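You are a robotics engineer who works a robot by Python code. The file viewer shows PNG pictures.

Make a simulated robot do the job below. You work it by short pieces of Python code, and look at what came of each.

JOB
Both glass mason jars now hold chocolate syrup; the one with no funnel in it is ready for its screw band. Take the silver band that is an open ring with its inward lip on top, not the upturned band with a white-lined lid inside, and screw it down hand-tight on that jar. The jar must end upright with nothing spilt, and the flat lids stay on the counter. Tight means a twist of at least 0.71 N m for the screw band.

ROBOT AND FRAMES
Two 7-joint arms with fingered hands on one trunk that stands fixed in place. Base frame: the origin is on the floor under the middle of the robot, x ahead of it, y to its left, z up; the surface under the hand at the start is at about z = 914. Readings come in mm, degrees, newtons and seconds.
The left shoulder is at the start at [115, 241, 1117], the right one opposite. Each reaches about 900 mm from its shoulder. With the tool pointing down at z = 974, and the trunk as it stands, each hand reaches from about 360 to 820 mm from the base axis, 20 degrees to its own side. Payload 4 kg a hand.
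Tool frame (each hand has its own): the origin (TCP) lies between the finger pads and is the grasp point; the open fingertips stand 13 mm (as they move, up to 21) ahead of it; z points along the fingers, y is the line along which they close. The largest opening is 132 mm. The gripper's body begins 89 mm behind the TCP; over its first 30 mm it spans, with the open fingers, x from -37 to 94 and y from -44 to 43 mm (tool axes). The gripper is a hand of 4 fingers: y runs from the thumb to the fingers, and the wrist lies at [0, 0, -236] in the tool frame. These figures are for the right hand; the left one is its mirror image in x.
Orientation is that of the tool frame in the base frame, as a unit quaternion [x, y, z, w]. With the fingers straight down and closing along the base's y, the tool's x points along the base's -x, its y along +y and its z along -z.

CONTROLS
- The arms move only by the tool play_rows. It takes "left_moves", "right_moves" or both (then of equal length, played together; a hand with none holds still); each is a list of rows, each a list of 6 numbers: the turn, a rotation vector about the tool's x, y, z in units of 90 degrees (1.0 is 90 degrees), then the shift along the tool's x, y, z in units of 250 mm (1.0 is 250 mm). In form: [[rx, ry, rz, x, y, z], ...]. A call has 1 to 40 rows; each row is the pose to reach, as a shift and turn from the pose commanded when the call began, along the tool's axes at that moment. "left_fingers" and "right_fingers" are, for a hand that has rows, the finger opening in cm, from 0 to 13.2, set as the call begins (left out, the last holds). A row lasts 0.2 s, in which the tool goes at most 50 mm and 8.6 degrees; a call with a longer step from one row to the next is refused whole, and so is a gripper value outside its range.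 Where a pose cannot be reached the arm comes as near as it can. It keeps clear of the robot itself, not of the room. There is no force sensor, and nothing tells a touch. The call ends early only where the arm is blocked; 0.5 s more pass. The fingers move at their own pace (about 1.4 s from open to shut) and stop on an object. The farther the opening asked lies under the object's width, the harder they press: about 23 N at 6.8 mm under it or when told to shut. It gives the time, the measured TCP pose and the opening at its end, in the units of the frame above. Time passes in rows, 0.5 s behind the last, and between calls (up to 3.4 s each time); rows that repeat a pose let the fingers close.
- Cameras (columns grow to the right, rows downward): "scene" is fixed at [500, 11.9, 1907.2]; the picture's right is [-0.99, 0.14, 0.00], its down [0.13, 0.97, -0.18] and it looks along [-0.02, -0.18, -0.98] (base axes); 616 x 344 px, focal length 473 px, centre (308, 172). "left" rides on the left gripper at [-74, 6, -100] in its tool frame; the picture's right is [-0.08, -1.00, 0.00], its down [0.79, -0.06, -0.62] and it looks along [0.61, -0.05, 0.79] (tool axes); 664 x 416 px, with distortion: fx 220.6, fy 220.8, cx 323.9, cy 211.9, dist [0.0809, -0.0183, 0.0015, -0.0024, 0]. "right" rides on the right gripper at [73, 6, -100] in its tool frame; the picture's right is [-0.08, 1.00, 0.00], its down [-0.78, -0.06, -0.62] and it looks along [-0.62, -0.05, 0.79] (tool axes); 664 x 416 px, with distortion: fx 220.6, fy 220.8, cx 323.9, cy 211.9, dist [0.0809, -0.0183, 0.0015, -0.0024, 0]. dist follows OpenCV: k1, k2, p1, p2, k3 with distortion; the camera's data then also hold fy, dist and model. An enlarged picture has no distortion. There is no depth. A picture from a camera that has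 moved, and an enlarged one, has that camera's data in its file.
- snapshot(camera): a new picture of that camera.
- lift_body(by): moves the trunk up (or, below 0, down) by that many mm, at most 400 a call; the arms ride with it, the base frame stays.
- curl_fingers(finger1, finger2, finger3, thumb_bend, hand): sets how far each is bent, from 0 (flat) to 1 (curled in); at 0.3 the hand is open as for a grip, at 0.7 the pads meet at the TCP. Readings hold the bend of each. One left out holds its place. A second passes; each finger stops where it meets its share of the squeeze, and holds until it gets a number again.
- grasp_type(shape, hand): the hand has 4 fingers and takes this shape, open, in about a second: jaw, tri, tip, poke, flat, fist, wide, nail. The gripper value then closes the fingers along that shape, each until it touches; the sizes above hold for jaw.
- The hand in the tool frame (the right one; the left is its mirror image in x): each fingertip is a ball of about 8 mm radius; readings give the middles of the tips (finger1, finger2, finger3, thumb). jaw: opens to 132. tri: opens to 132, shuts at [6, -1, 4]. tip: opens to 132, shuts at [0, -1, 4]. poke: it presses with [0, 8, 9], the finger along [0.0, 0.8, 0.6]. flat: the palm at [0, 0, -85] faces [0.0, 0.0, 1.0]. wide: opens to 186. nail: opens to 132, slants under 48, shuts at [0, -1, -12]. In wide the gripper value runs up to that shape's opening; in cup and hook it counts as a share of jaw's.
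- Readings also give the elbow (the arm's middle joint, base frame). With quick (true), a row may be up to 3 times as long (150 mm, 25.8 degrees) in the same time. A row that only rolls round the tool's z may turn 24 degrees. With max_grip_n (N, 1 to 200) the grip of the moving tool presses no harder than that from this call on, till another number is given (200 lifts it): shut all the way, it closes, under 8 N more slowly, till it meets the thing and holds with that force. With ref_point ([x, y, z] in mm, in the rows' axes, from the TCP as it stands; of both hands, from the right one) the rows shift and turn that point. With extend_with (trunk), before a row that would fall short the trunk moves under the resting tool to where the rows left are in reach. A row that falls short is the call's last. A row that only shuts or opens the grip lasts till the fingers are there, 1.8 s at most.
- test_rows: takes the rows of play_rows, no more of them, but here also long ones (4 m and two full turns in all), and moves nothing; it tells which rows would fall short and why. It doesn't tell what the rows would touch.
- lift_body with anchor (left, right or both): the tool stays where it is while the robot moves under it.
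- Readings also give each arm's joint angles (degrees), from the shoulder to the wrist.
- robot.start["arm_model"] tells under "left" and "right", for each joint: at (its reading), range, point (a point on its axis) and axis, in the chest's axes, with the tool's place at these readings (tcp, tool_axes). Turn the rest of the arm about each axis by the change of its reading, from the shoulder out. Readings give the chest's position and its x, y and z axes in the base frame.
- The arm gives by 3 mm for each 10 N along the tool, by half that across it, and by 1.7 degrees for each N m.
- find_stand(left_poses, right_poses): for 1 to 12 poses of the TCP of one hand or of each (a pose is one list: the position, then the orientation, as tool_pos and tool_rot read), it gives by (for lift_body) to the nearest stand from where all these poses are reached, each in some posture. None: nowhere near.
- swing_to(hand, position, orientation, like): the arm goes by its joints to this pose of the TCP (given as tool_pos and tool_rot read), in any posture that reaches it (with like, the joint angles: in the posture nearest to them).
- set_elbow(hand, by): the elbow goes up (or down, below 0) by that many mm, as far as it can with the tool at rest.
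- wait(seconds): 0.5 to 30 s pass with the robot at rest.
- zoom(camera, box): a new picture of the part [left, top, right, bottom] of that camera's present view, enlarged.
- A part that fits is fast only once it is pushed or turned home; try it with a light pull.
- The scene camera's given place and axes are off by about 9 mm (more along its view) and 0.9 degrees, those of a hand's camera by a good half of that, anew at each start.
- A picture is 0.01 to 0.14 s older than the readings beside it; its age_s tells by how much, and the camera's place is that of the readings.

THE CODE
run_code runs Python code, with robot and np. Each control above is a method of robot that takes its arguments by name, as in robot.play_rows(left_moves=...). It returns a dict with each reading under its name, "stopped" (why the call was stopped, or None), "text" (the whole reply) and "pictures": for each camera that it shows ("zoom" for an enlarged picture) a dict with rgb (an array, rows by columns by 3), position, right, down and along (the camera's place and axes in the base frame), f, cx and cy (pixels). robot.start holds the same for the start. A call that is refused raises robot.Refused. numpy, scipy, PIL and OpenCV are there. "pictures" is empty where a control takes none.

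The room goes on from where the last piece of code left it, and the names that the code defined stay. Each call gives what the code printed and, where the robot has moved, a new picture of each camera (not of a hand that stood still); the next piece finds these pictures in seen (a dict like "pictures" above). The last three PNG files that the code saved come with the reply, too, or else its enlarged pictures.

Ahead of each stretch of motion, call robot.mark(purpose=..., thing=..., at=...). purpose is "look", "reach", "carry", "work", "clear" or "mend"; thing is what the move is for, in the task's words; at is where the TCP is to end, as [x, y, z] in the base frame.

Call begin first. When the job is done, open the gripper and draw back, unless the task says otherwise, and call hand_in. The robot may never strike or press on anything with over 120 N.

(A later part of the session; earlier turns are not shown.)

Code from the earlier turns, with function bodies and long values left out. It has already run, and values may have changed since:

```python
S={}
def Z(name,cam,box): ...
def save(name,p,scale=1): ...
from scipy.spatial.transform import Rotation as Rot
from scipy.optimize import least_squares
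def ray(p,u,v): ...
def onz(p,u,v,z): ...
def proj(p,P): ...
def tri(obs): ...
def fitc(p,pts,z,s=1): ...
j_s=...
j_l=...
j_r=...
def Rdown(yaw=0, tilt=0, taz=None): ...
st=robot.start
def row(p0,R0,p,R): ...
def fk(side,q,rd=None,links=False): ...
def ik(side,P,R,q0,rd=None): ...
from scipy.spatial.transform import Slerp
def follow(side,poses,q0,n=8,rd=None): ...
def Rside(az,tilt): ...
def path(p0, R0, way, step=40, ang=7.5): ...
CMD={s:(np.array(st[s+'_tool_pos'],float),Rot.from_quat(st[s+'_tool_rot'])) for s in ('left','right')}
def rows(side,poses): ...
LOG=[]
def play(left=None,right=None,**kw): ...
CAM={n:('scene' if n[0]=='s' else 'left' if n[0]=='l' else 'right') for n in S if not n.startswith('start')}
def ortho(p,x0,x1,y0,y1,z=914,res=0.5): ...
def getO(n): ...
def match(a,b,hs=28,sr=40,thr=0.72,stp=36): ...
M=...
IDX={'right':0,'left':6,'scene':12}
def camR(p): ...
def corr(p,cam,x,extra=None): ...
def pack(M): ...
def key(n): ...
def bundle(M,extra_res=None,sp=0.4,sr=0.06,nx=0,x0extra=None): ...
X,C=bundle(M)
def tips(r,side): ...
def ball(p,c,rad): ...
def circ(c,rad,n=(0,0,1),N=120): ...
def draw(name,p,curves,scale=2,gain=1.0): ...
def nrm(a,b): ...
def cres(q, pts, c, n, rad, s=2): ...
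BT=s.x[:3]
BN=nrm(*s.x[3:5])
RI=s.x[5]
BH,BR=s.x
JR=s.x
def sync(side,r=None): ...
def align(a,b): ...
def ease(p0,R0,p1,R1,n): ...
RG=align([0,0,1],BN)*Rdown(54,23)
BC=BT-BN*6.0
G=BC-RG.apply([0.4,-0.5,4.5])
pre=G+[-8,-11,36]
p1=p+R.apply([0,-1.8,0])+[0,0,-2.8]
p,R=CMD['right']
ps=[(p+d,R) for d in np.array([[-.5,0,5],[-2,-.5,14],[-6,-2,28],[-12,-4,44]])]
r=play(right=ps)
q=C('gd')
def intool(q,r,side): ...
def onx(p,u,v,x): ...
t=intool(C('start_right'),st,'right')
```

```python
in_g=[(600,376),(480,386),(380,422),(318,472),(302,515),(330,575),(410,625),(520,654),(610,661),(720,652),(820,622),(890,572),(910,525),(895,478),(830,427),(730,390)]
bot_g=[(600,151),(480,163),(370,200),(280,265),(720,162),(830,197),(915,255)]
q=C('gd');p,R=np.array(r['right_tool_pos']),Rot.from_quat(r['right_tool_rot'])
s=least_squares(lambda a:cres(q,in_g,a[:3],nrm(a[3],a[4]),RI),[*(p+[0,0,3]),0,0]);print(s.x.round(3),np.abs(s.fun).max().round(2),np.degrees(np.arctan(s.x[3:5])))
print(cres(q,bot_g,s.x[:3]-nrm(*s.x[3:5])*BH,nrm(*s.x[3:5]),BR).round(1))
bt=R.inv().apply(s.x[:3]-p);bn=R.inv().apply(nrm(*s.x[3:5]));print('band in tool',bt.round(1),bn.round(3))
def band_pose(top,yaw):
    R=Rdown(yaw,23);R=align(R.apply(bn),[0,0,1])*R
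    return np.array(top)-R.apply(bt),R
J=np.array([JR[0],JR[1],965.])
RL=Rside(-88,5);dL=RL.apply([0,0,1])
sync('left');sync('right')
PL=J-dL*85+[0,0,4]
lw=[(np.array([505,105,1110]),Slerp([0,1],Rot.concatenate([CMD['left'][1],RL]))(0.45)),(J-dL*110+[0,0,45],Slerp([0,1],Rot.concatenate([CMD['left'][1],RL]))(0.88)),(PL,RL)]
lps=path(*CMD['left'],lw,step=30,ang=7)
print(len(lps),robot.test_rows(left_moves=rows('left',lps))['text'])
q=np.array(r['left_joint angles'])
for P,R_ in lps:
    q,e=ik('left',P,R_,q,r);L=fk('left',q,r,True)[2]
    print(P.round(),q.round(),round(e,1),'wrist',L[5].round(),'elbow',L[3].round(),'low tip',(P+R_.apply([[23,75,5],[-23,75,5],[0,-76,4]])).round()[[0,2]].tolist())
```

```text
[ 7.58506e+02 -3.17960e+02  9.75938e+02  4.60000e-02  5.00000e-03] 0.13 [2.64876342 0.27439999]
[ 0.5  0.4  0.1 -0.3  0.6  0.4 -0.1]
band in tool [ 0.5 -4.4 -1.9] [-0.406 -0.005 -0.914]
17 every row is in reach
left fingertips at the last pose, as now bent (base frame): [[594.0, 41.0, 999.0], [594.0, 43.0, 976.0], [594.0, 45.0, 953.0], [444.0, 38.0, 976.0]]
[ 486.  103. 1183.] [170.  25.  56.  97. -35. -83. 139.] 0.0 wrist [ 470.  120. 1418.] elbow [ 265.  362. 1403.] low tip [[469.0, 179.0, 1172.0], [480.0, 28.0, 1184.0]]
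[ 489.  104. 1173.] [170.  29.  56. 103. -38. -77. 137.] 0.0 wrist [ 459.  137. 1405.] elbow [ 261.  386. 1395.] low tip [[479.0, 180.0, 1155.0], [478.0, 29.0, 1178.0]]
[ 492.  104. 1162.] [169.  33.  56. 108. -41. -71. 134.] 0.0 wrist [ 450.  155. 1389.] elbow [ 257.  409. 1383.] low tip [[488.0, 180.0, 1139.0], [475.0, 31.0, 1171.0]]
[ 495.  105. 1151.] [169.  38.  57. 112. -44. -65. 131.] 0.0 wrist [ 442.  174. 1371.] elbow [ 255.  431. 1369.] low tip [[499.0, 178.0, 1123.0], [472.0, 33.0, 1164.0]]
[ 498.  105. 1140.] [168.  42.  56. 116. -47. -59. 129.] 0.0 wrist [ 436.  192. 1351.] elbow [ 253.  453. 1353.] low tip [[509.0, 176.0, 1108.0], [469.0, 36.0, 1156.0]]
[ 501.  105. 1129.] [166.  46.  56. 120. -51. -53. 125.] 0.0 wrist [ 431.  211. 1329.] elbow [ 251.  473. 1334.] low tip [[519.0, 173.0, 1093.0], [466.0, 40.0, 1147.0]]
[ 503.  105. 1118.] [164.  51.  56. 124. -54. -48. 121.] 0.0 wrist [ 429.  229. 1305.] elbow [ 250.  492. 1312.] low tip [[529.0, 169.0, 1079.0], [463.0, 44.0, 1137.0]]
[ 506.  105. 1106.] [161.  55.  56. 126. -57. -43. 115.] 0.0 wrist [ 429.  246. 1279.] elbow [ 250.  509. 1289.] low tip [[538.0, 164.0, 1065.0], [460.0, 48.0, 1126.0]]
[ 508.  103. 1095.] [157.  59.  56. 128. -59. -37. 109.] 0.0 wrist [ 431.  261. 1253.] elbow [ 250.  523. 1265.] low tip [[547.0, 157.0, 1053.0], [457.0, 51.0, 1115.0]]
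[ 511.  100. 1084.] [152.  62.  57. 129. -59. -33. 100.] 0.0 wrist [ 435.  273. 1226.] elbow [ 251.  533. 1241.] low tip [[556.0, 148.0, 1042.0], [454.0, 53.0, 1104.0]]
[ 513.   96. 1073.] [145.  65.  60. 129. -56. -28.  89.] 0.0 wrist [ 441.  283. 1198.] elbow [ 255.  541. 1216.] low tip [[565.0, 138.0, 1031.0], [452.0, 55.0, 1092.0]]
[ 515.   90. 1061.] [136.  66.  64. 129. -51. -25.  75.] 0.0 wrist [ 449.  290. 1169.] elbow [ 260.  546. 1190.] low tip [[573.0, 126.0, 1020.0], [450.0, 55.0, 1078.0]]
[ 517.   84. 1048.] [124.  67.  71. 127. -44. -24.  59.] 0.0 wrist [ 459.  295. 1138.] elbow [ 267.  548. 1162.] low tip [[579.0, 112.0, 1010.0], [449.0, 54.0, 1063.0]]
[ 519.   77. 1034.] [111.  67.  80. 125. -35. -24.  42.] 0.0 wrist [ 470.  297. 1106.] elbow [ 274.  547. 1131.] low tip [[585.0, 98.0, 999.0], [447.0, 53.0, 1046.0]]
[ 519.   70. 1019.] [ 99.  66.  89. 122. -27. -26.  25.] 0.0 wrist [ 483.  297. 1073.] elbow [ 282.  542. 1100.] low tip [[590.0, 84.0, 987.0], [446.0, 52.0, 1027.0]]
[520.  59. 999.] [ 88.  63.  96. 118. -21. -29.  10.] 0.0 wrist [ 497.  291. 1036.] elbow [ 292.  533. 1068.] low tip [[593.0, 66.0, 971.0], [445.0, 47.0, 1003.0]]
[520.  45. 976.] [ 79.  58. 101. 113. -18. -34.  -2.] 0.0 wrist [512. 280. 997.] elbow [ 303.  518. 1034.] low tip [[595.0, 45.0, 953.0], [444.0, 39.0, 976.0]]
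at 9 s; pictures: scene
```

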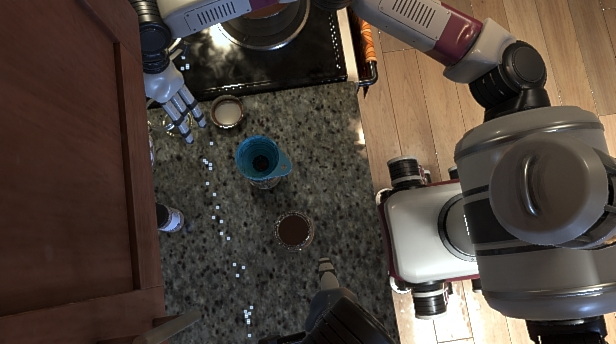

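```python
for nm,n in (('a','rj'),('b','lj')):
    q=C(n)
    draw(nm,S[n],[(q,circ([*JR[:2],z],rad),col) for z,rad,col in [(JR[2],JR[3],(0,255,0)),(JR[2]-1,32,(255,255,0)),(920,39,(255,0,0)),(995,39,(0,255,255)),(1012,35,(255,0,255))]],gain=1.6)
PH,RP=band_pose([JR[0],JR[1],JR[2]+16+22],48)
print(PH)
R0=CMD['right'][1];sl=Slerp([0,1],Rot.concatenate([R0,RP]))
rw_=[([708,-333,1035],sl(.15)),([637,-325,1105],sl(.3)),([575,-245,1136],sl(.5)),([532,-115,1128],sl(.8)),(PH+[0,-8,18],RP),(PH,RP)]
rps=path(*CMD['right'],rw_,step=27)
RL=Rside(-88,4.5);dL=RL.apply([0,0,1]);PL=J-dL*2
sll=Slerp([0,1],Rot.concatenate([CMD['left'][1],RL]))
lw=[(np.array([505,105,1110]),sll(0.45)),(J-dL*105+[0,0,38],sll(0.9)),(J-dL*60+[0,0,4],RL),(PL,RL)]
lps=path(*CMD['left'],lw,step=26,ang=7.5)
print(len(lps),len(rps))
n=max(len(lps),len(rps));lps+= [lps[-1]]*(n-len(lps));rps+=[rps[-1]]*(n-len(rps))
print(robot.test_rows(left_moves=rows('left',lps),right_moves=rows('right',rps))['text'])
for (P,R_),(Pl,_) in zip(rps,lps):
    pts=P+R_.apply([[23,85,3],[-23,85,3],[0,40,5],[0,-48,3],[35,0,25],[-35,0,0],[94,30,-89],[94,-20,-89]]);w=P+R_.apply([0,0,-236])
    dfun=[np.hypot(max(min(np.hypot(a[0]-567,a[1]+180)-42,np.hypot(a[0]-523,a[1]+153)-15),0),max(a[2]-1085,0)) for a in pts]
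    print(P.round(),Pl.round(),'funnel',round(min(dfun)),'cab',round(np.hypot(max(665-w[0],0),max(1370-w[2],0))))
```

```text
[ 520.81326484  -35.59579116 1069.20074314]
19 20
every row is in reach
left fingertips at the last pose, as now bent (base frame): [[597.0, -42.0, 988.0], [597.0, -40.0, 965.0], [597.0, -38.0, 942.0], [447.0, -44.0, 965.0]]
right fingertips at the last pose, as now bent (base frame): [[448.0, 4.0, 1056.0], [495.0, -9.0, 1064.0], [476.0, 36.0, 1075.0], [557.0, -65.0, 1066.0]]
[ 741. -324.  995.] [ 486.  104. 1183.] funnel 99 cab 157
[ 725. -330. 1015.] [ 490.  104. 1172.] funnel 90 cab 137
[ 708. -333. 1035.] [ 493.  105. 1160.] funnel 79 cab 117
[ 690. -332. 1055.] [ 496.  105. 1149.] funnel 66 cab 100
[ 671. -331. 1076.] [ 499.  105. 1137.] funnel 53 cab 89
[ 652. -328. 1094.] [ 502.  105. 1125.] funnel 45 cab 88
[ 634. -324. 1107.] [ 505.  105. 1112.] funnel 45 cab 95
[ 617. -312. 1118.] [ 507.  104. 1100.] funnel 45 cab 107
[ 600. -291. 1127.] [ 510.  102. 1087.] funnel 50 cab 122
[ 586. -266. 1134.] [ 512.   98. 1073.] funnel 48 cab 136
[ 574. -242. 1136.] [ 514.   92. 1060.] funnel 40 cab 149
[ 563. -218. 1136.] [ 516.   85. 1046.] funnel 21 cab 160
[ 554. -193. 1135.] [ 518.   77. 1031.] funnel 13 cab 171
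[ 545. -167. 1133.] [ 519.   69. 1017.] funnel 11 cab 180
[ 538. -142. 1131.] [ 520.   57. 1000.] funnel 9 cab 189
[ 532. -117. 1128.] [521.  36. 981.] funnel 8 cab 196
[ 528.  -92. 1122.] [521.  13. 972.] funnel 30 cab 203
[ 523.  -67. 1109.] [522. -11. 967.] funnel 45 cab 210
[ 521.  -47. 1092.] [523. -37. 965.] funnel 60 cab 218
[ 521.  -36. 1069.] [523. -37. 965.] funnel 62 cab 226
at 9 s; pictures: scene, a.png, b.png
```

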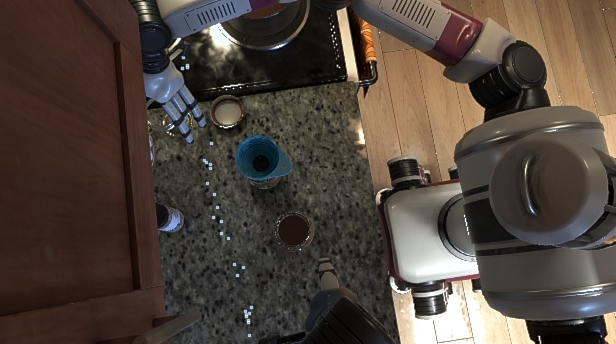

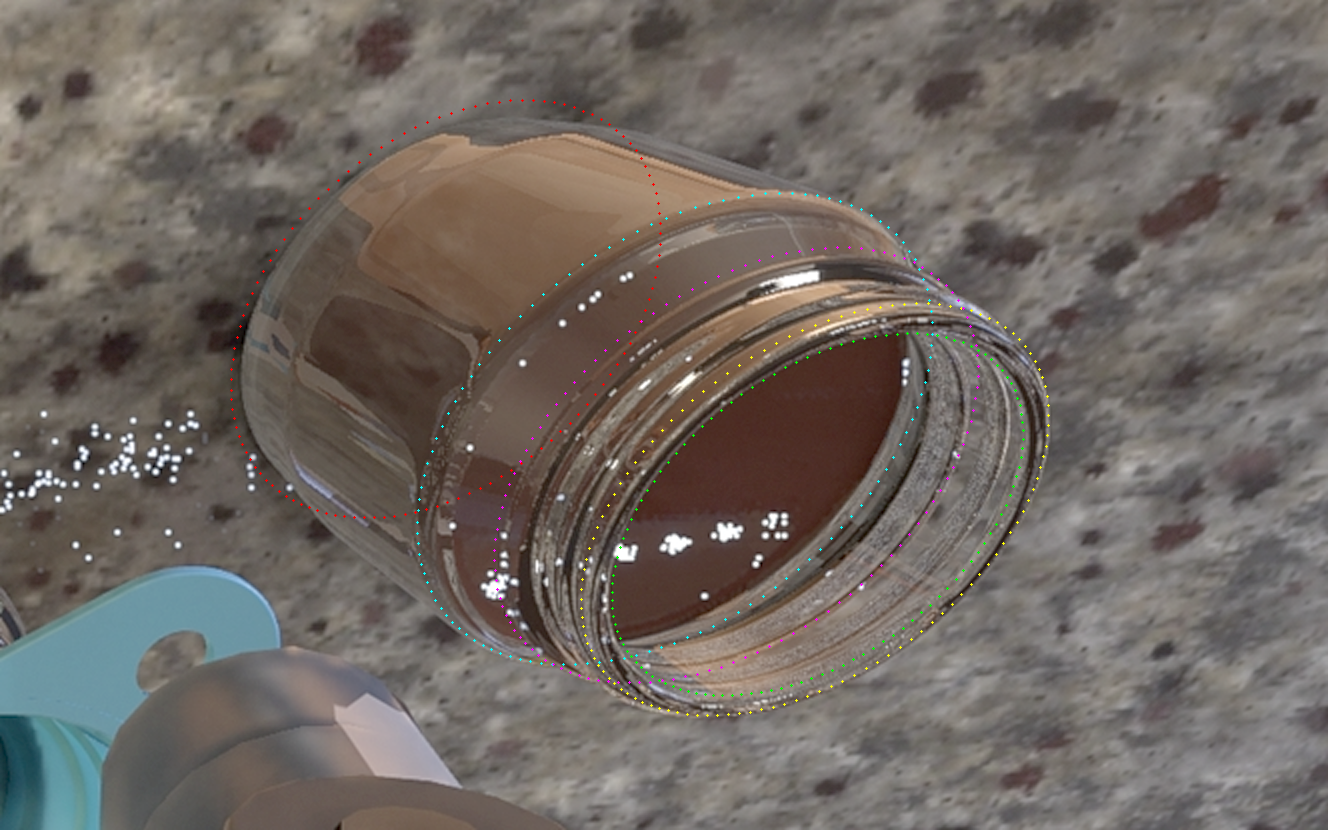

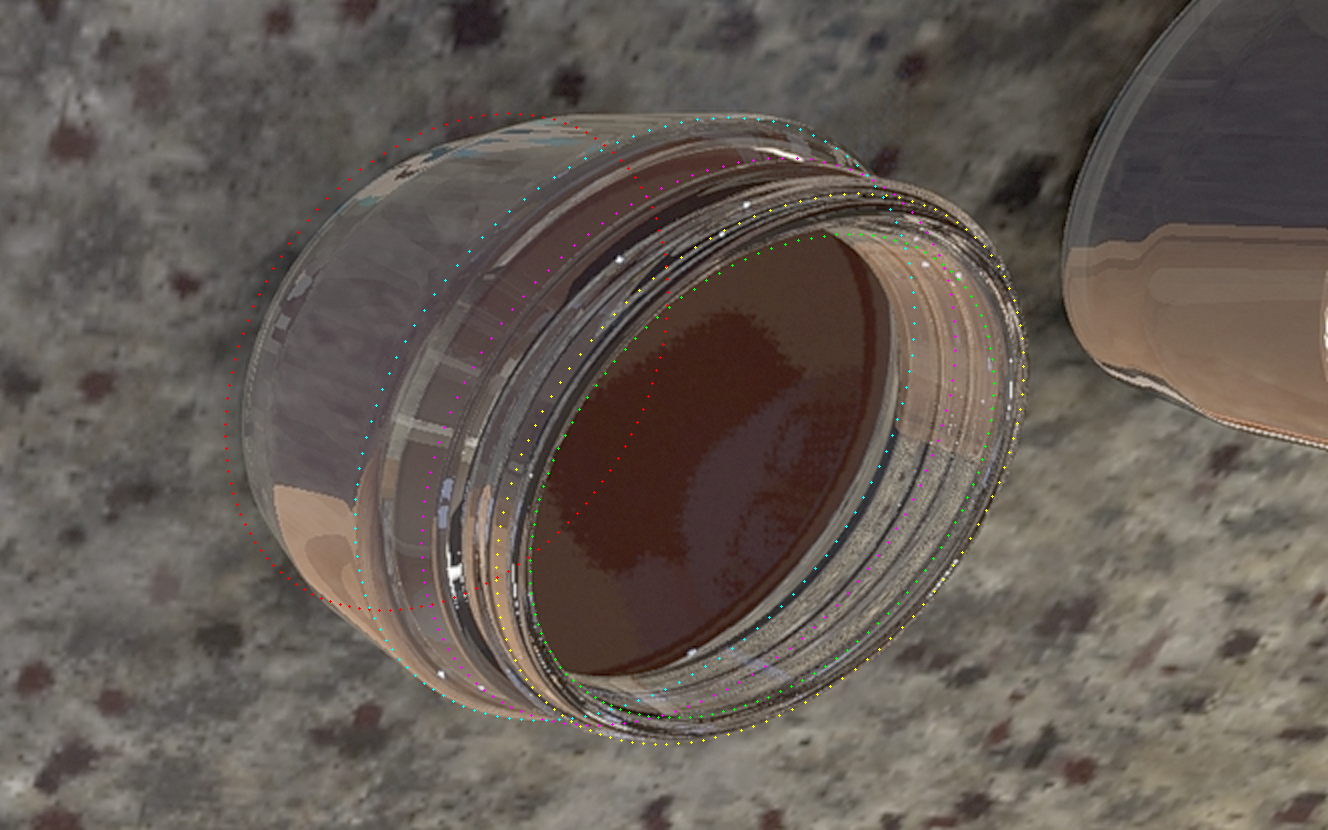

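```python
rw_=[([708,-333,1035],sl(.15)),([635,-325,1107],sl(.3)),([572,-245,1143],sl(.5)),([531,-115,1135],sl(.8)),(PH+[0,-9,22],RP),(PH+[0,0,3],RP)]
rps=path(*CMD['right'],rw_,step=25)+[(PH,RP)]
J=np.array([JR[0],JR[1],963.5]);PL=J-dL*2
lw=[(np.array([505,105,1110]),sll(0.45)),(J-dL*105+[0,0,38],sll(0.9)),(J-dL*60+[0,0,4],RL),(PL-dL*16,RL)]
lps=path(*CMD['left'],lw,step=26,ang=7.5)+[(PL-dL*5,RL),(PL,RL)]
n=max(len(lps),len(rps));lps+= [lps[-1]]*(n-len(lps));rps+=[rps[-1]]*(n-len(rps))
t=robot.test_rows(left_moves=rows('left',lps),right_moves=rows('right',rps))['text'];print(n,t)
assert 'every row is in reach' in t
robot.mark(purpose='carry',thing='silver screw band',at=[521,-36,1040])
r=play(left=lps,right=rps,left_fingers=11.5)
```

```text
23 every row is in reach
left fingertips at the last pose, as now bent (base frame): [[597.0, -42.0, 986.0], [597.0, -40.0, 963.0], [597.0, -38.0, 940.0], [447.0, -44.0, 963.0]]
right fingertips at the last pose, as now bent (base frame): [[448.0, 4.0, 1056.0], [495.0, -9.0, 1064.0], [476.0, 36.0, 1075.0], [557.0, -65.0, 1066.0]]
left err [-14.3 137.8 118.2] [26.91 27.45 28.54]
right err [  79.  -274.4   36.3] [-0.09  2.96  3.18]
time_s: 12.6
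left_tool_pos: [508.9, 100.4, 1081.9]
left_tool_rot: [0.34, 0.827, -0.311, 0.321]
left_opening: 114.0
left_shape: jaw
left_bend: [0.35, 0.35, 0.35, 0.36]
left_fingertips: [[-23.2, 65.3, 5.3], [-0.4, 64.8, 4.8], [22.3, 65.5, 4.6], [-0.4, -66.8, 4.0]]
left_joint angles: [138.9, 64.6, 69.9, 129.1, -65.3, -37.5, 104.3]
left_elbow: [257.5, 540.7, 1212.0]
right_tool_pos: [599.8, -310.0, 1105.5]
right_tool_rot: [-0.421, 0.887, 0.097, 0.165]
right_opening: 64.6
right_shape: tip
right_bend: [0.24, 0.53, 0.24, 0.48]
right_fingertips: [[22.9, 79.4, 3.4], [0.0, 36.2, 5.0], [-23.2, 80.3, 3.4], [0.2, -46.1, 2.7]]
right_joint angles: [144.9, 58.5, 67.2, 91.7, -59.9, -82.2, -109.2]
right_elbow: [270.7, -519.7, 1246.3]
left joints allow a turn about the tool's z of: [280.0, -100.0]
right joints allow a turn about the tool's z of: [290.0, -60.0]
trunk travel left (down, up): [-137.0, 214.0]
chest position: [93.2, 1.7, 1125.9]
chest axes: [[0.9707, -0.0001, -0.2404], [0.0, 1.0, -0.0003], [0.2404, 0.0003, 0.9707]]
stopped in row 11 (right hand): the arm was blocked; the commanded pose is now the measured one
at 13 s; pictures: scene, right, left
```

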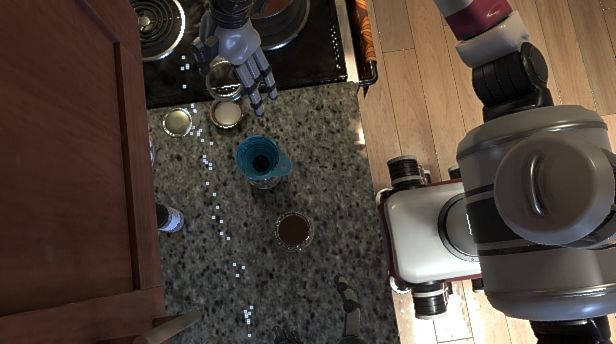

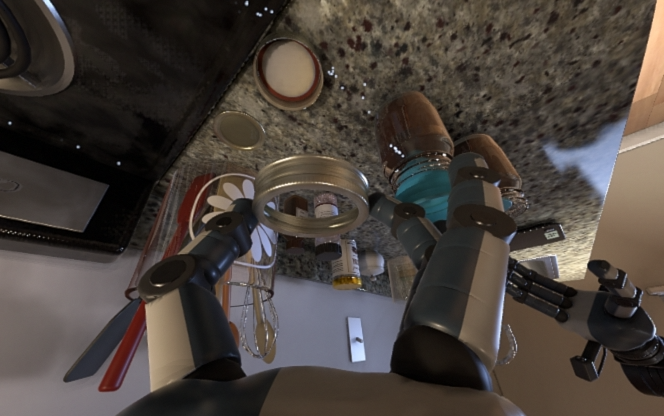

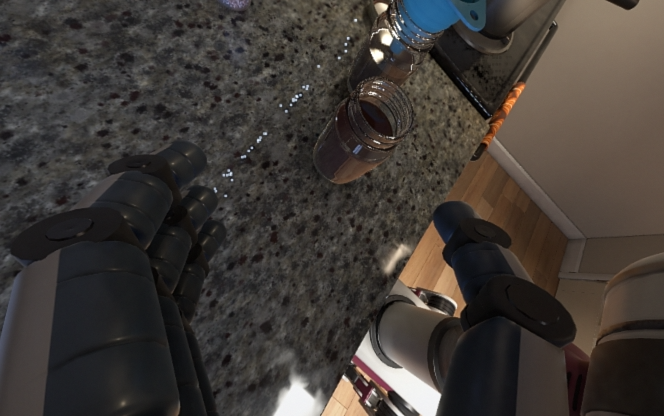

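```python
r=LOG[-1]
print('wrist',fk('right',r['right_joint angles'],r,True)[2])
for c in ('right','left','scene'):
    S['b_'+c]=seen[c];CAM['b_'+c]=c
q=C('b_right')
print('right cam edges',[ (ray(q,u,v)).round(2) for u,v in [(5,410),(100,410),(600,410),(660,410),(660,300)]],q['position'])
q=C('b_left')
print('left cam edges',[ (ray(q,u,v)).round(2) for u,v in [(5,5),(330,5),(660,5),(660,200)]],q['position'])
draw('a',S['b_right'],[],gain=1.7)
draw('b',S['b_left'],[],gain=1.7)
draw('c',Z('sw2','scene',[100,0,400,168]),[],gain=1.7)
```

```text
wrist [array([ 112.614  , -168.502  , 1121.14306]), array([ 112.614  , -239.502  , 1121.16436]), array([ 153.22285939, -327.29865584, 1156.41501397]), array([ 273.78055741, -517.46300999, 1245.59920433]), array([ 371.23682121, -491.5721628 , 1277.79336348]), array([ 551.23109933, -382.43838465, 1323.63504093]), array([ 562.77542698, -365.28968851, 1272.57768904])]
right cam edges [array([1.  , 0.03, 0.07]), array([0.98, 0.19, 0.09]), array([0.01, 0.99, 0.15]), array([-0.09,  0.99,  0.14]), array([-0.19,  0.98, -0.07])] [ 520.64637479 -397.99344792 1172.63535814]
left cam edges [array([ 0.75, -0.1 , -0.65]), array([ 0.34, -0.76, -0.55]), array([-0.28, -0.95, -0.13]), array([-0.64, -0.73, -0.24])] [ 525.38189593  141.6855769  1184.88465912]
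at 13 s; pictures: a.png, b.png, c.png
```

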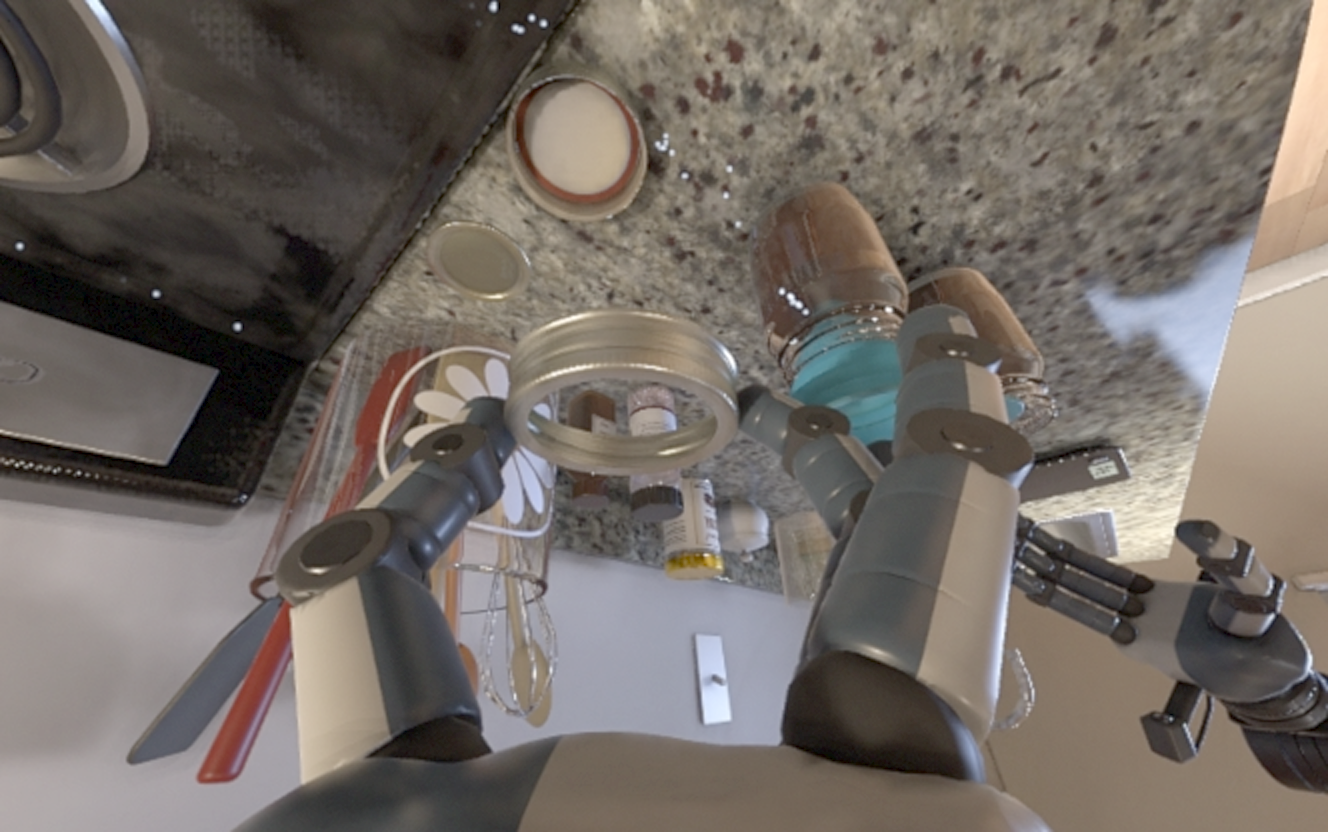

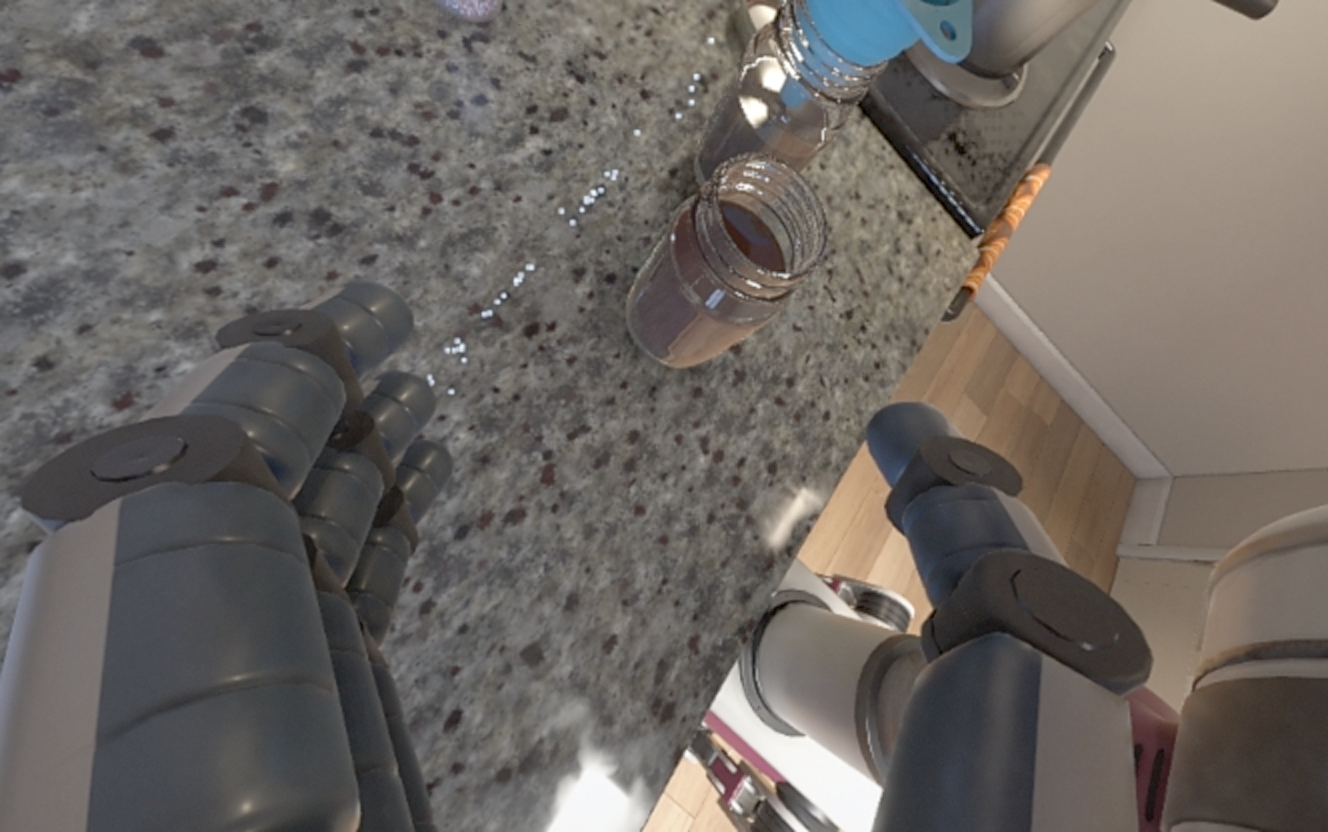

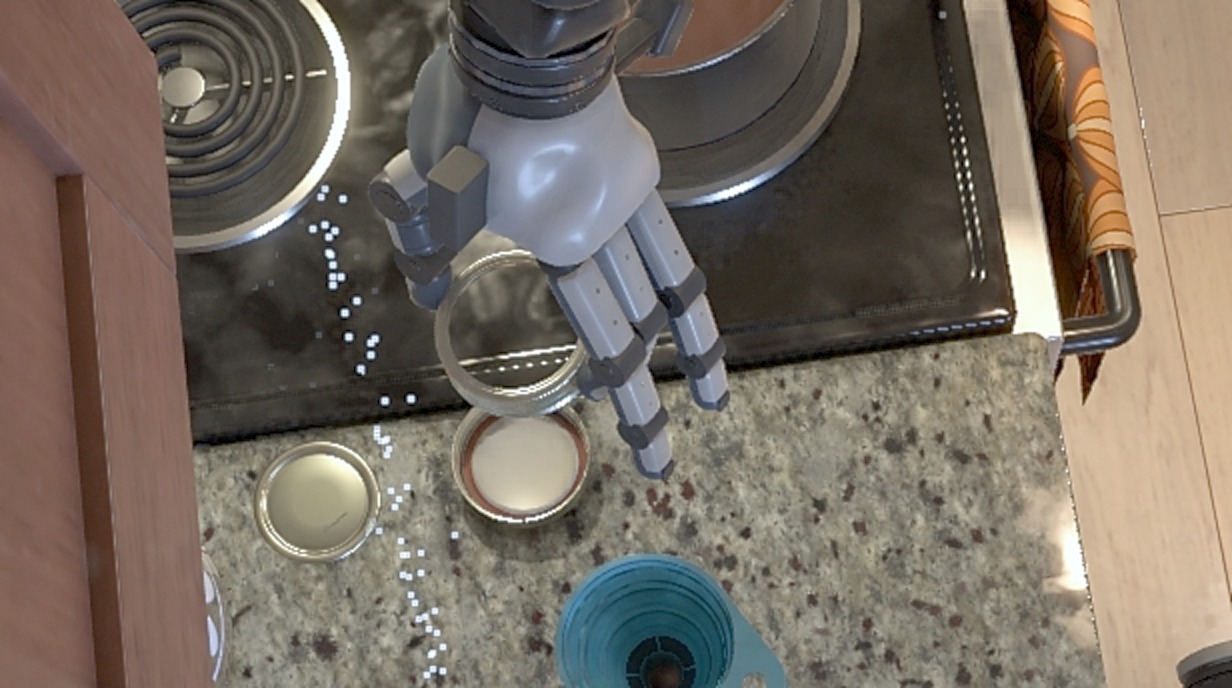

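```python
draw('a',Z('sw3','scene',[170,0,300,90]),[],gain=1.7)
draw('b',Z('lh','right',[500,240,664,400]),[],gain=1.7)
draw('c',Z('sw4','scene',[260,255,400,344]),[],gain=1.7)
```

```text
at 13 s; pictures: a.png, b.png, c.png
```

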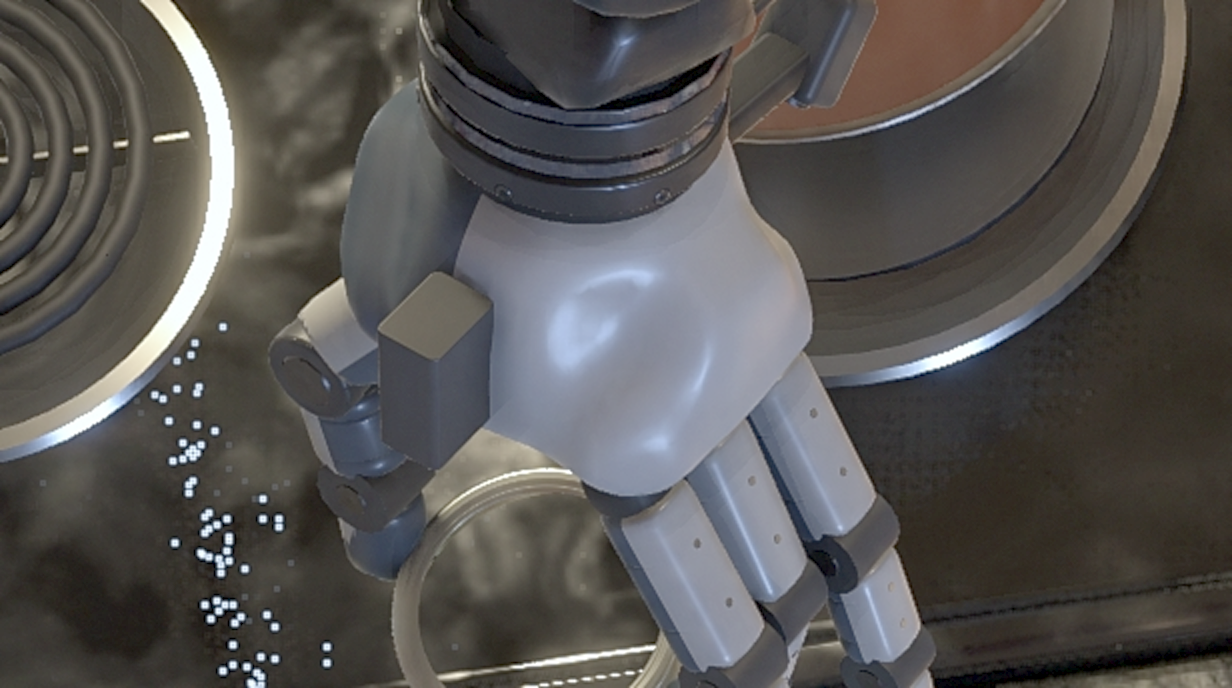

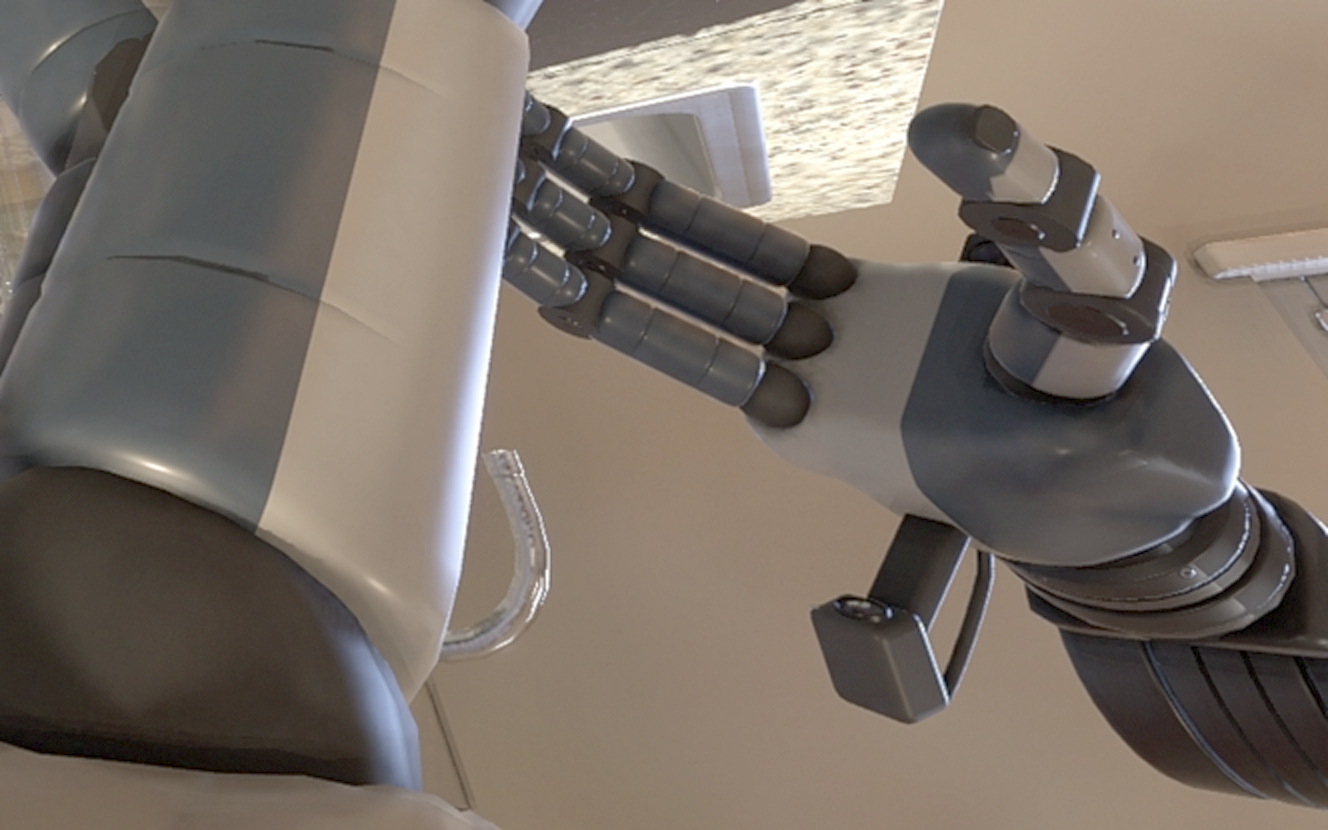

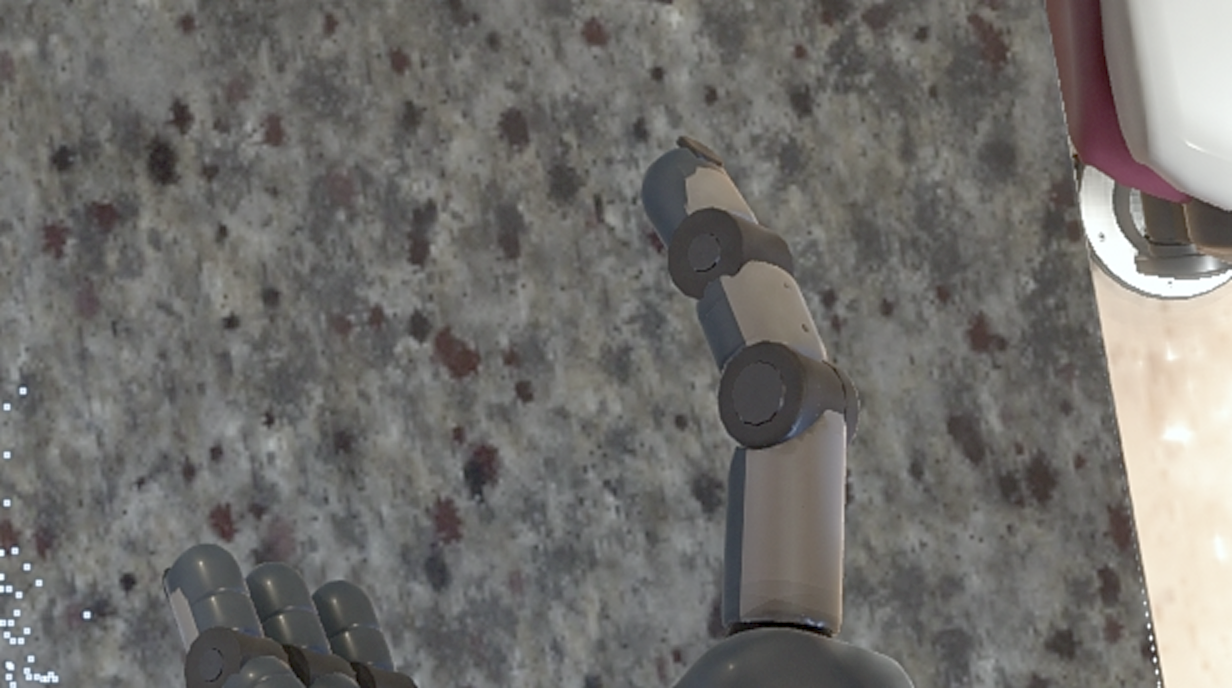

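```python
for n in ('sw3','sp','sw4','sl'): CAM[n]='scene'
CAM['lh']='right'
a=intool(C('sw3'),r,'right');b=intool(C('sp'),st,'right')
print(tri([(a,432/2,360/2),(b,570/2,113/2)]),tri([(a,493/2,303/2),(b,715/2,98/2)]))
def ony(p,u,v,y): d=ray(p,u,v);return p['position']+d*(y-p['position'][1])/d[1]
for y in (7,0,14): print(y,[ony(a,u/2,v/2,y).round(1) for u,v in [(432,360),(432,470),(493,303),(490,415)]],[ony(a,u/2,v/2,y-14).round(1) for u,v in [(378,330),(380,443)]])
l=intool(C('lh'),r,'left');print('left cam housing',[ony(l,u/2,v/2,6).round() for u,v in [(812,610),(832,690),(910,722),(948,700),(965,245),(985,232)]])
l=intool(C('sl'),LOG[0],'left');print([onz(l,u/2,v/2,z).round() for z in (-100,-120) for u,v in [(885,482),(920,510)]])
```

```text
(array([ -55.73617201,   11.06281844, -130.61230246]), [np.float64(6.627685668554473), np.float64(6.6276856685544425)]) (array([ -38.68807792,   13.28804376, -133.56899774]), [np.float64(6.614280925782896), np.float64(6.614280925782901)])
7 [array([ -58.1,    7. , -136.9]), array([ -58.6,    7. , -107.1]), array([ -37.9,    7. , -135.9]), array([ -38.6,    7. , -105.9])] [array([ -55.8,   -7. , -134.1]), array([ -56.2,   -7. , -103.5])]
0 [array([ -48.2,    0. , -124.4]), array([-48.7,   0. , -94. ]), array([ -27.5,    0. , -123.4]), array([-28.3,   0. , -92.7])] [array([ -46.3,  -14. , -122.1]), array([-46.7, -14. , -90.8])]
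14 [array([ -68. ,   14. , -149.4]), array([ -68.5,   14. , -120.3]), array([ -48.3,   14. , -148.4]), array([ -49. ,   14. , -119.1])] [array([ -65.3,    0. , -146. ]), array([ -65.7,    0. , -116.2])]
left cam housing [array([-84.,   6., -93.]), array([ -99.,    6., -107.]), array([ -91.,    6., -132.]), array([ -78.,    6., -141.]), array([  49.,    6., -102.]), array([  58.,    6., -107.])]
[array([  54.,   -8., -100.]), array([  60.,   -2., -100.]), array([  52.,  -11., -120.]), array([  57.,   -5., -120.])]
at 13 s; pictures: none, as the robot has not moved
```

```python
sync('left');sync('right')
R0=CMD['right'][1];sl=Slerp([0,1],Rot.concatenate([R0,RP]))
rps=path(*CMD['right'],[([592,-320,1084],sl(.05)),([520,-318,1078],sl(.3)),([455,-262,1082],sl(.6))],step=18)
RL=Rside(-88,7.5);dL=RL.apply([0,0,1]);J=np.array([JR[0],JR[1],969.]);PL=J-dL*2
sll=Slerp([0,1],Rot.concatenate([CMD['left'][1],RL]))
lps=path(*CMD['left'],[(J-dL*105+[0,0,34],sll(0.8)),(J-dL*60+[0,0,4],RL),(PL-dL*16,RL)],step=24,ang=7)+[(PL-dL*5,RL),(PL,RL)]
print(len(lps),len(rps))
n=max(len(lps),len(rps));lps+= [lps[-1]]*(n-len(lps));rps+=[rps[-1]]*(n-len(rps))
t=robot.test_rows(left_moves=rows('left',lps),right_moves=rows('right',rps))['text'];print(n,t)
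print('lowest left block',min((P+R_.apply([[58,y,z] for y in(-8,8) for z in (-105,-136)]))[:,2].min() for P,R_ in lps))
assert 'every row is in reach' in t
robot.mark(purpose='mend',thing='silver screw band',at=[455,-262,1082])
r=play(left=lps,right=rps)
```

```text
12 11
12 every row is in reach
left fingertips at the last pose, as now bent (base frame): [[589.0, -44.0, 992.0], [589.0, -41.0, 970.0], [589.0, -38.0, 947.0], [457.0, -45.0, 970.0]]
right fingertips at the last pose, as now bent (base frame): [[381.0, -225.0, 1071.0], [429.0, -237.0, 1078.0], [409.0, -193.0, 1089.0], [491.0, -292.0, 1079.0]]
lowest left block 925.4625006078645
left err [ 1.1 -1.5  2.1] [-0.16 -0.26  0.16]
right err [ 0.  -0.8 -1.3] [-0.09  0.24  0.45]
time_s: 15.4
left_tool_pos: [524.3, -39.0, 971.4]
left_tool_rot: [0.522, 0.54, -0.457, 0.477]
left_opening: 114.0
left_shape: jaw
left_bend: [0.35, 0.35, 0.35, 0.36]
left_fingertips: [[-23.2, 65.3, 5.3], [-0.4, 64.8, 4.8], [22.3, 65.5, 4.6], [-0.4, -66.8, 4.0]]
left_joint angles: [82.3, 46.3, 96.4, 111.4, -28.3, -23.3, 8.6]
left_elbow: [353.6, 467.4, 1026.4]
right_tool_pos: [455.0, -262.8, 1080.7]
right_tool_rot: [-0.411, 0.89, 0.089, 0.178]
right_opening: 64.6
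right_shape: tip
right_bend: [0.24, 0.53, 0.24, 0.48]
right_fingertips: [[22.9, 79.4, 3.4], [0.0, 36.2, 5.0], [-23.2, 80.3, 3.4], [0.2, -46.1, 2.7]]
right_joint angles: [153.6, 74.5, 70.1, 127.3, -63.7, -81.6, -85.5]
right_elbow: [197.9, -564.3, 1206.2]
left joints allow a turn about the tool's z of: [210.0, -240.0]
right joints allow a turn about the tool's z of: [260.0, -90.0]
trunk travel left (down, up): [-137.0, 214.0]
chest position: [93.5, -0.2, 1125.4]
chest axes: [[0.9701, 0.0, -0.2428], [0.0, 1.0, 0.0001], [0.2428, -0.0001, 0.9701]]
at 15 s; pictures: scene, right, left
```

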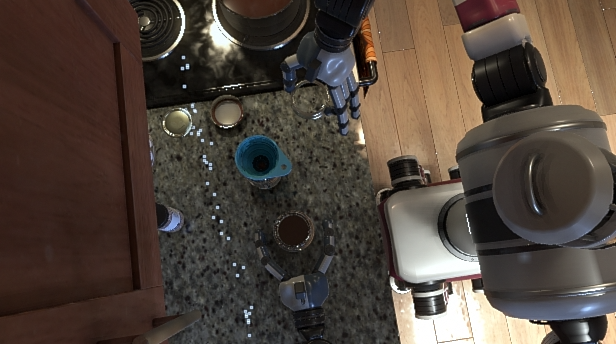

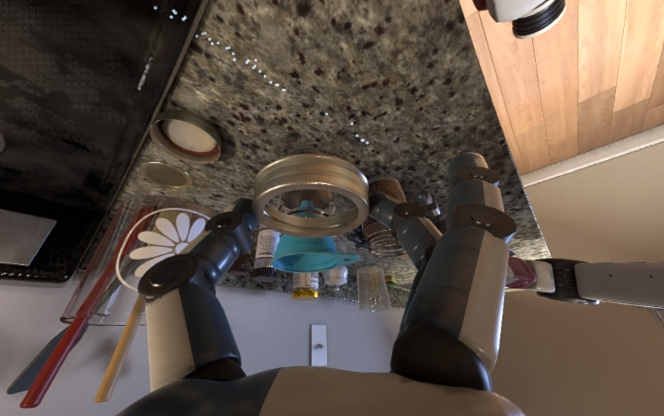

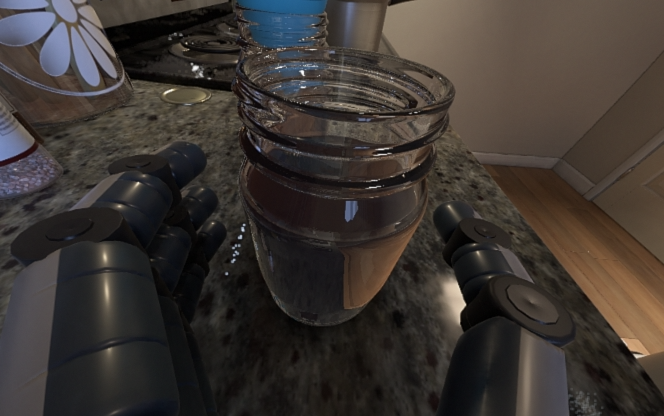

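```python
for c in ('right','left','scene'):
    S['c_'+c]=seen[c];CAM['c_'+c]=c
RC=r
Z('cr1','right',[200,0,470,160]);CAM['cr1']='right'
Z('cl1','left',[60,70,260,195]);CAM['cl1']='left'
Z('cl2','left',[180,200,470,416]);CAM['cl2']='left'
Z('clj','left',[210,20,480,200]);CAM['clj']='left'
Z('csj','scene',[235,200,355,320]);CAM['csj']='scene'
M2=[]
for a in ['b_left','b_right','cr1','cl1','cl2','gb','gd']:
    for b in ['s1','s2','s3','s4','s5']:
        m=match(a,b,thr=0.68)
        if len(m)>2:
            d=np.array([x[3]-x[2] for x in m]);print(a,b,len(m),np.median(d,0)[:2].round(1),d.std(0)[:2].round(1));M2+=m
import inspect
def bundle(M,sp=0.4,sr=0.06):
    PK=pack(M);keys=sorted({key(n) for a,b,_,_ in PK for n in (a,b) if CAM[n]!='scene'})
    def ex(n,x):
        if CAM[n]=='scene' or key(n) not in keys: return None
        i=19+6*keys.index(key(n));return x[i:i+6]
    def hit(n,d,x):
        q=corr(S[n],CAM[n],x,ex(n,x));D=d@camR(q).T
        return (q['position']+D*((914+x[18]-q['position'][2])/D[:,2])[:,None])[:,:2]
    def res(x): return np.concatenate([(hit(a,da,x)-hit(b,db,x)).ravel() for a,b,da,db in PK])
    sig=np.r_[[4,4,10],[.5]*3,[4,4,10],[.5]*3,[7,7,15],[.7]*3,0.7,np.tile([sp]*3+[sr]*3,len(keys))]
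    n=len(sig)
    def f(x):
        r=res(x)/0.4;r=np.sign(r)*np.sqrt(np.log1p(r*r))
        return np.r_[r,x[:n]/sig]
    s=least_squares(f,np.r_[X[:19],np.zeros(n-19)],max_nfev=40);x=s.x;sd=np.sqrt(np.diag(np.linalg.inv(s.jac.T@s.jac)))
    print('rms',np.median(np.abs(res(x))).round(2),res(x).std().round(2))
    for c,i in IDX.items(): print(c,x[i:i+6].round(2),sd[i:i+6].round(2))
    print('z',x[18].round(2));print([k[0] for k in keys]);print(x[19:].reshape(-1,6).round(2))
    return x,(lambda n:corr(S[n],CAM[n],x,ex(n,x)))
X,C=bundle(M+M2)
obs=[(C('sj'),j_s,1),(C('lj'),j_l,.5),(C('rj'),j_r,.7)]
s=least_squares(lambda a:np.concatenate([w*cres(q,p,a[:3],nrm(0,0),a[3]) for q,p,w in obs]),[530,-46,1035,28]);print('jar',s.x.round(1));JR=s.x
q=C('clj');draw('a',S['clj'],[(q,circ(JR[:3],JR[3]),(0,255,0)),(q,circ(JR[:3],31.5),(255,255,0))],gain=1.6)
q=C('csj');draw('b',S['csj'],[(q,circ([*JR[:2],970],39),(0,255,0))]+[(q,ball(q,t,8),(255,0,0)) for t in tips(r,'left')],gain=1.6)
print(tips(r,'left').round(1))
```

```text
b_left s1 19 [0.5 6.2] [2.7 1. ]
b_left s2 50 [-2.   1.5] [1.2 1.4]
b_left s3 48 [6.8 5.7] [1.3 1.6]
b_left s4 37 [ 4.9 -1.7] [1.  1.5]
b_left s5 71 [-1.6 -3.7] [1.6 1.5]
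b_right s1 32 [ -7.9 -10.7] [1.6 1.6]
b_right s2 9 [-9.8 -8.7] [1.2 1.2]
b_right s3 9 [-10.1 -11.9] [0.6 0.2]
b_right s4 56 [-13.1 -13.2] [0.6 1. ]
cr1 s1 27 [ -7.9 -12.1] [1.1 0.7]
cr1 s3 43 [ -9.6 -13. ] [1.4 0.6]
cr1 s4 44 [-13.1 -12.6] [0.9 0.7]
cl1 s1 24 [-1.1 -2.9] [0.7 0.8]
cl1 s2 9 [-2.6 -4.6] [0.6 0.6]
cl2 s5 5 [ -2.3 -11.6] [0.3 0.6]
gd s1 4 [-7.6 -6.8] [0.2 0.2]
rms 0.07 0.25
right [  3.37  -3.49 -13.23   0.42  -0.21  -0.64] [0.53 0.55 0.55 0.04 0.05 0.05]
left [ 0.55 -6.15 11.48 -0.25 -0.44 -0.04] [0.43 0.39 0.61 0.04 0.04 0.06]
scene [-6.59  1.63  7.23 -0.08  0.35  0.72] [1.11 1.28 1.26 0.07 0.06 0.06]
z -0.32
['left', 'left', 'left', 'left', 'right', 'right', 'right', 'right', 'right']
[[ 0.12 -0.09  0.85 -0.06 -0.01 -0.02]
 [ 0.31  0.13 -0.17 -0.01  0.    0.  ]
 [-0.35 -0.03 -0.03  0.    0.05 -0.01]
 [-0.16 -0.07 -0.53  0.05  0.01  0.  ]
 [-0.09 -0.39 -0.03  0.01  0.02 -0.02]
 [-0.1   0.31 -0.39 -0.01 -0.    0.  ]
 [ 0.04  0.3   0.66  0.01 -0.07 -0.  ]
 [ 0.1  -0.26 -0.36 -0.03  0.07  0.03]
 [ 0.11  0.1   0.11  0.01 -0.01 -0.01]]
jar [ 523.   -38.8 1032.1   28.1]
[[589.8 -44.7 994. ]
 [589.2 -41.4 971.5]
 [589.9 -38.2 949. ]
 [457.7 -45.5 971. ]]
at 15 s; pictures: a.png, b.png
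```

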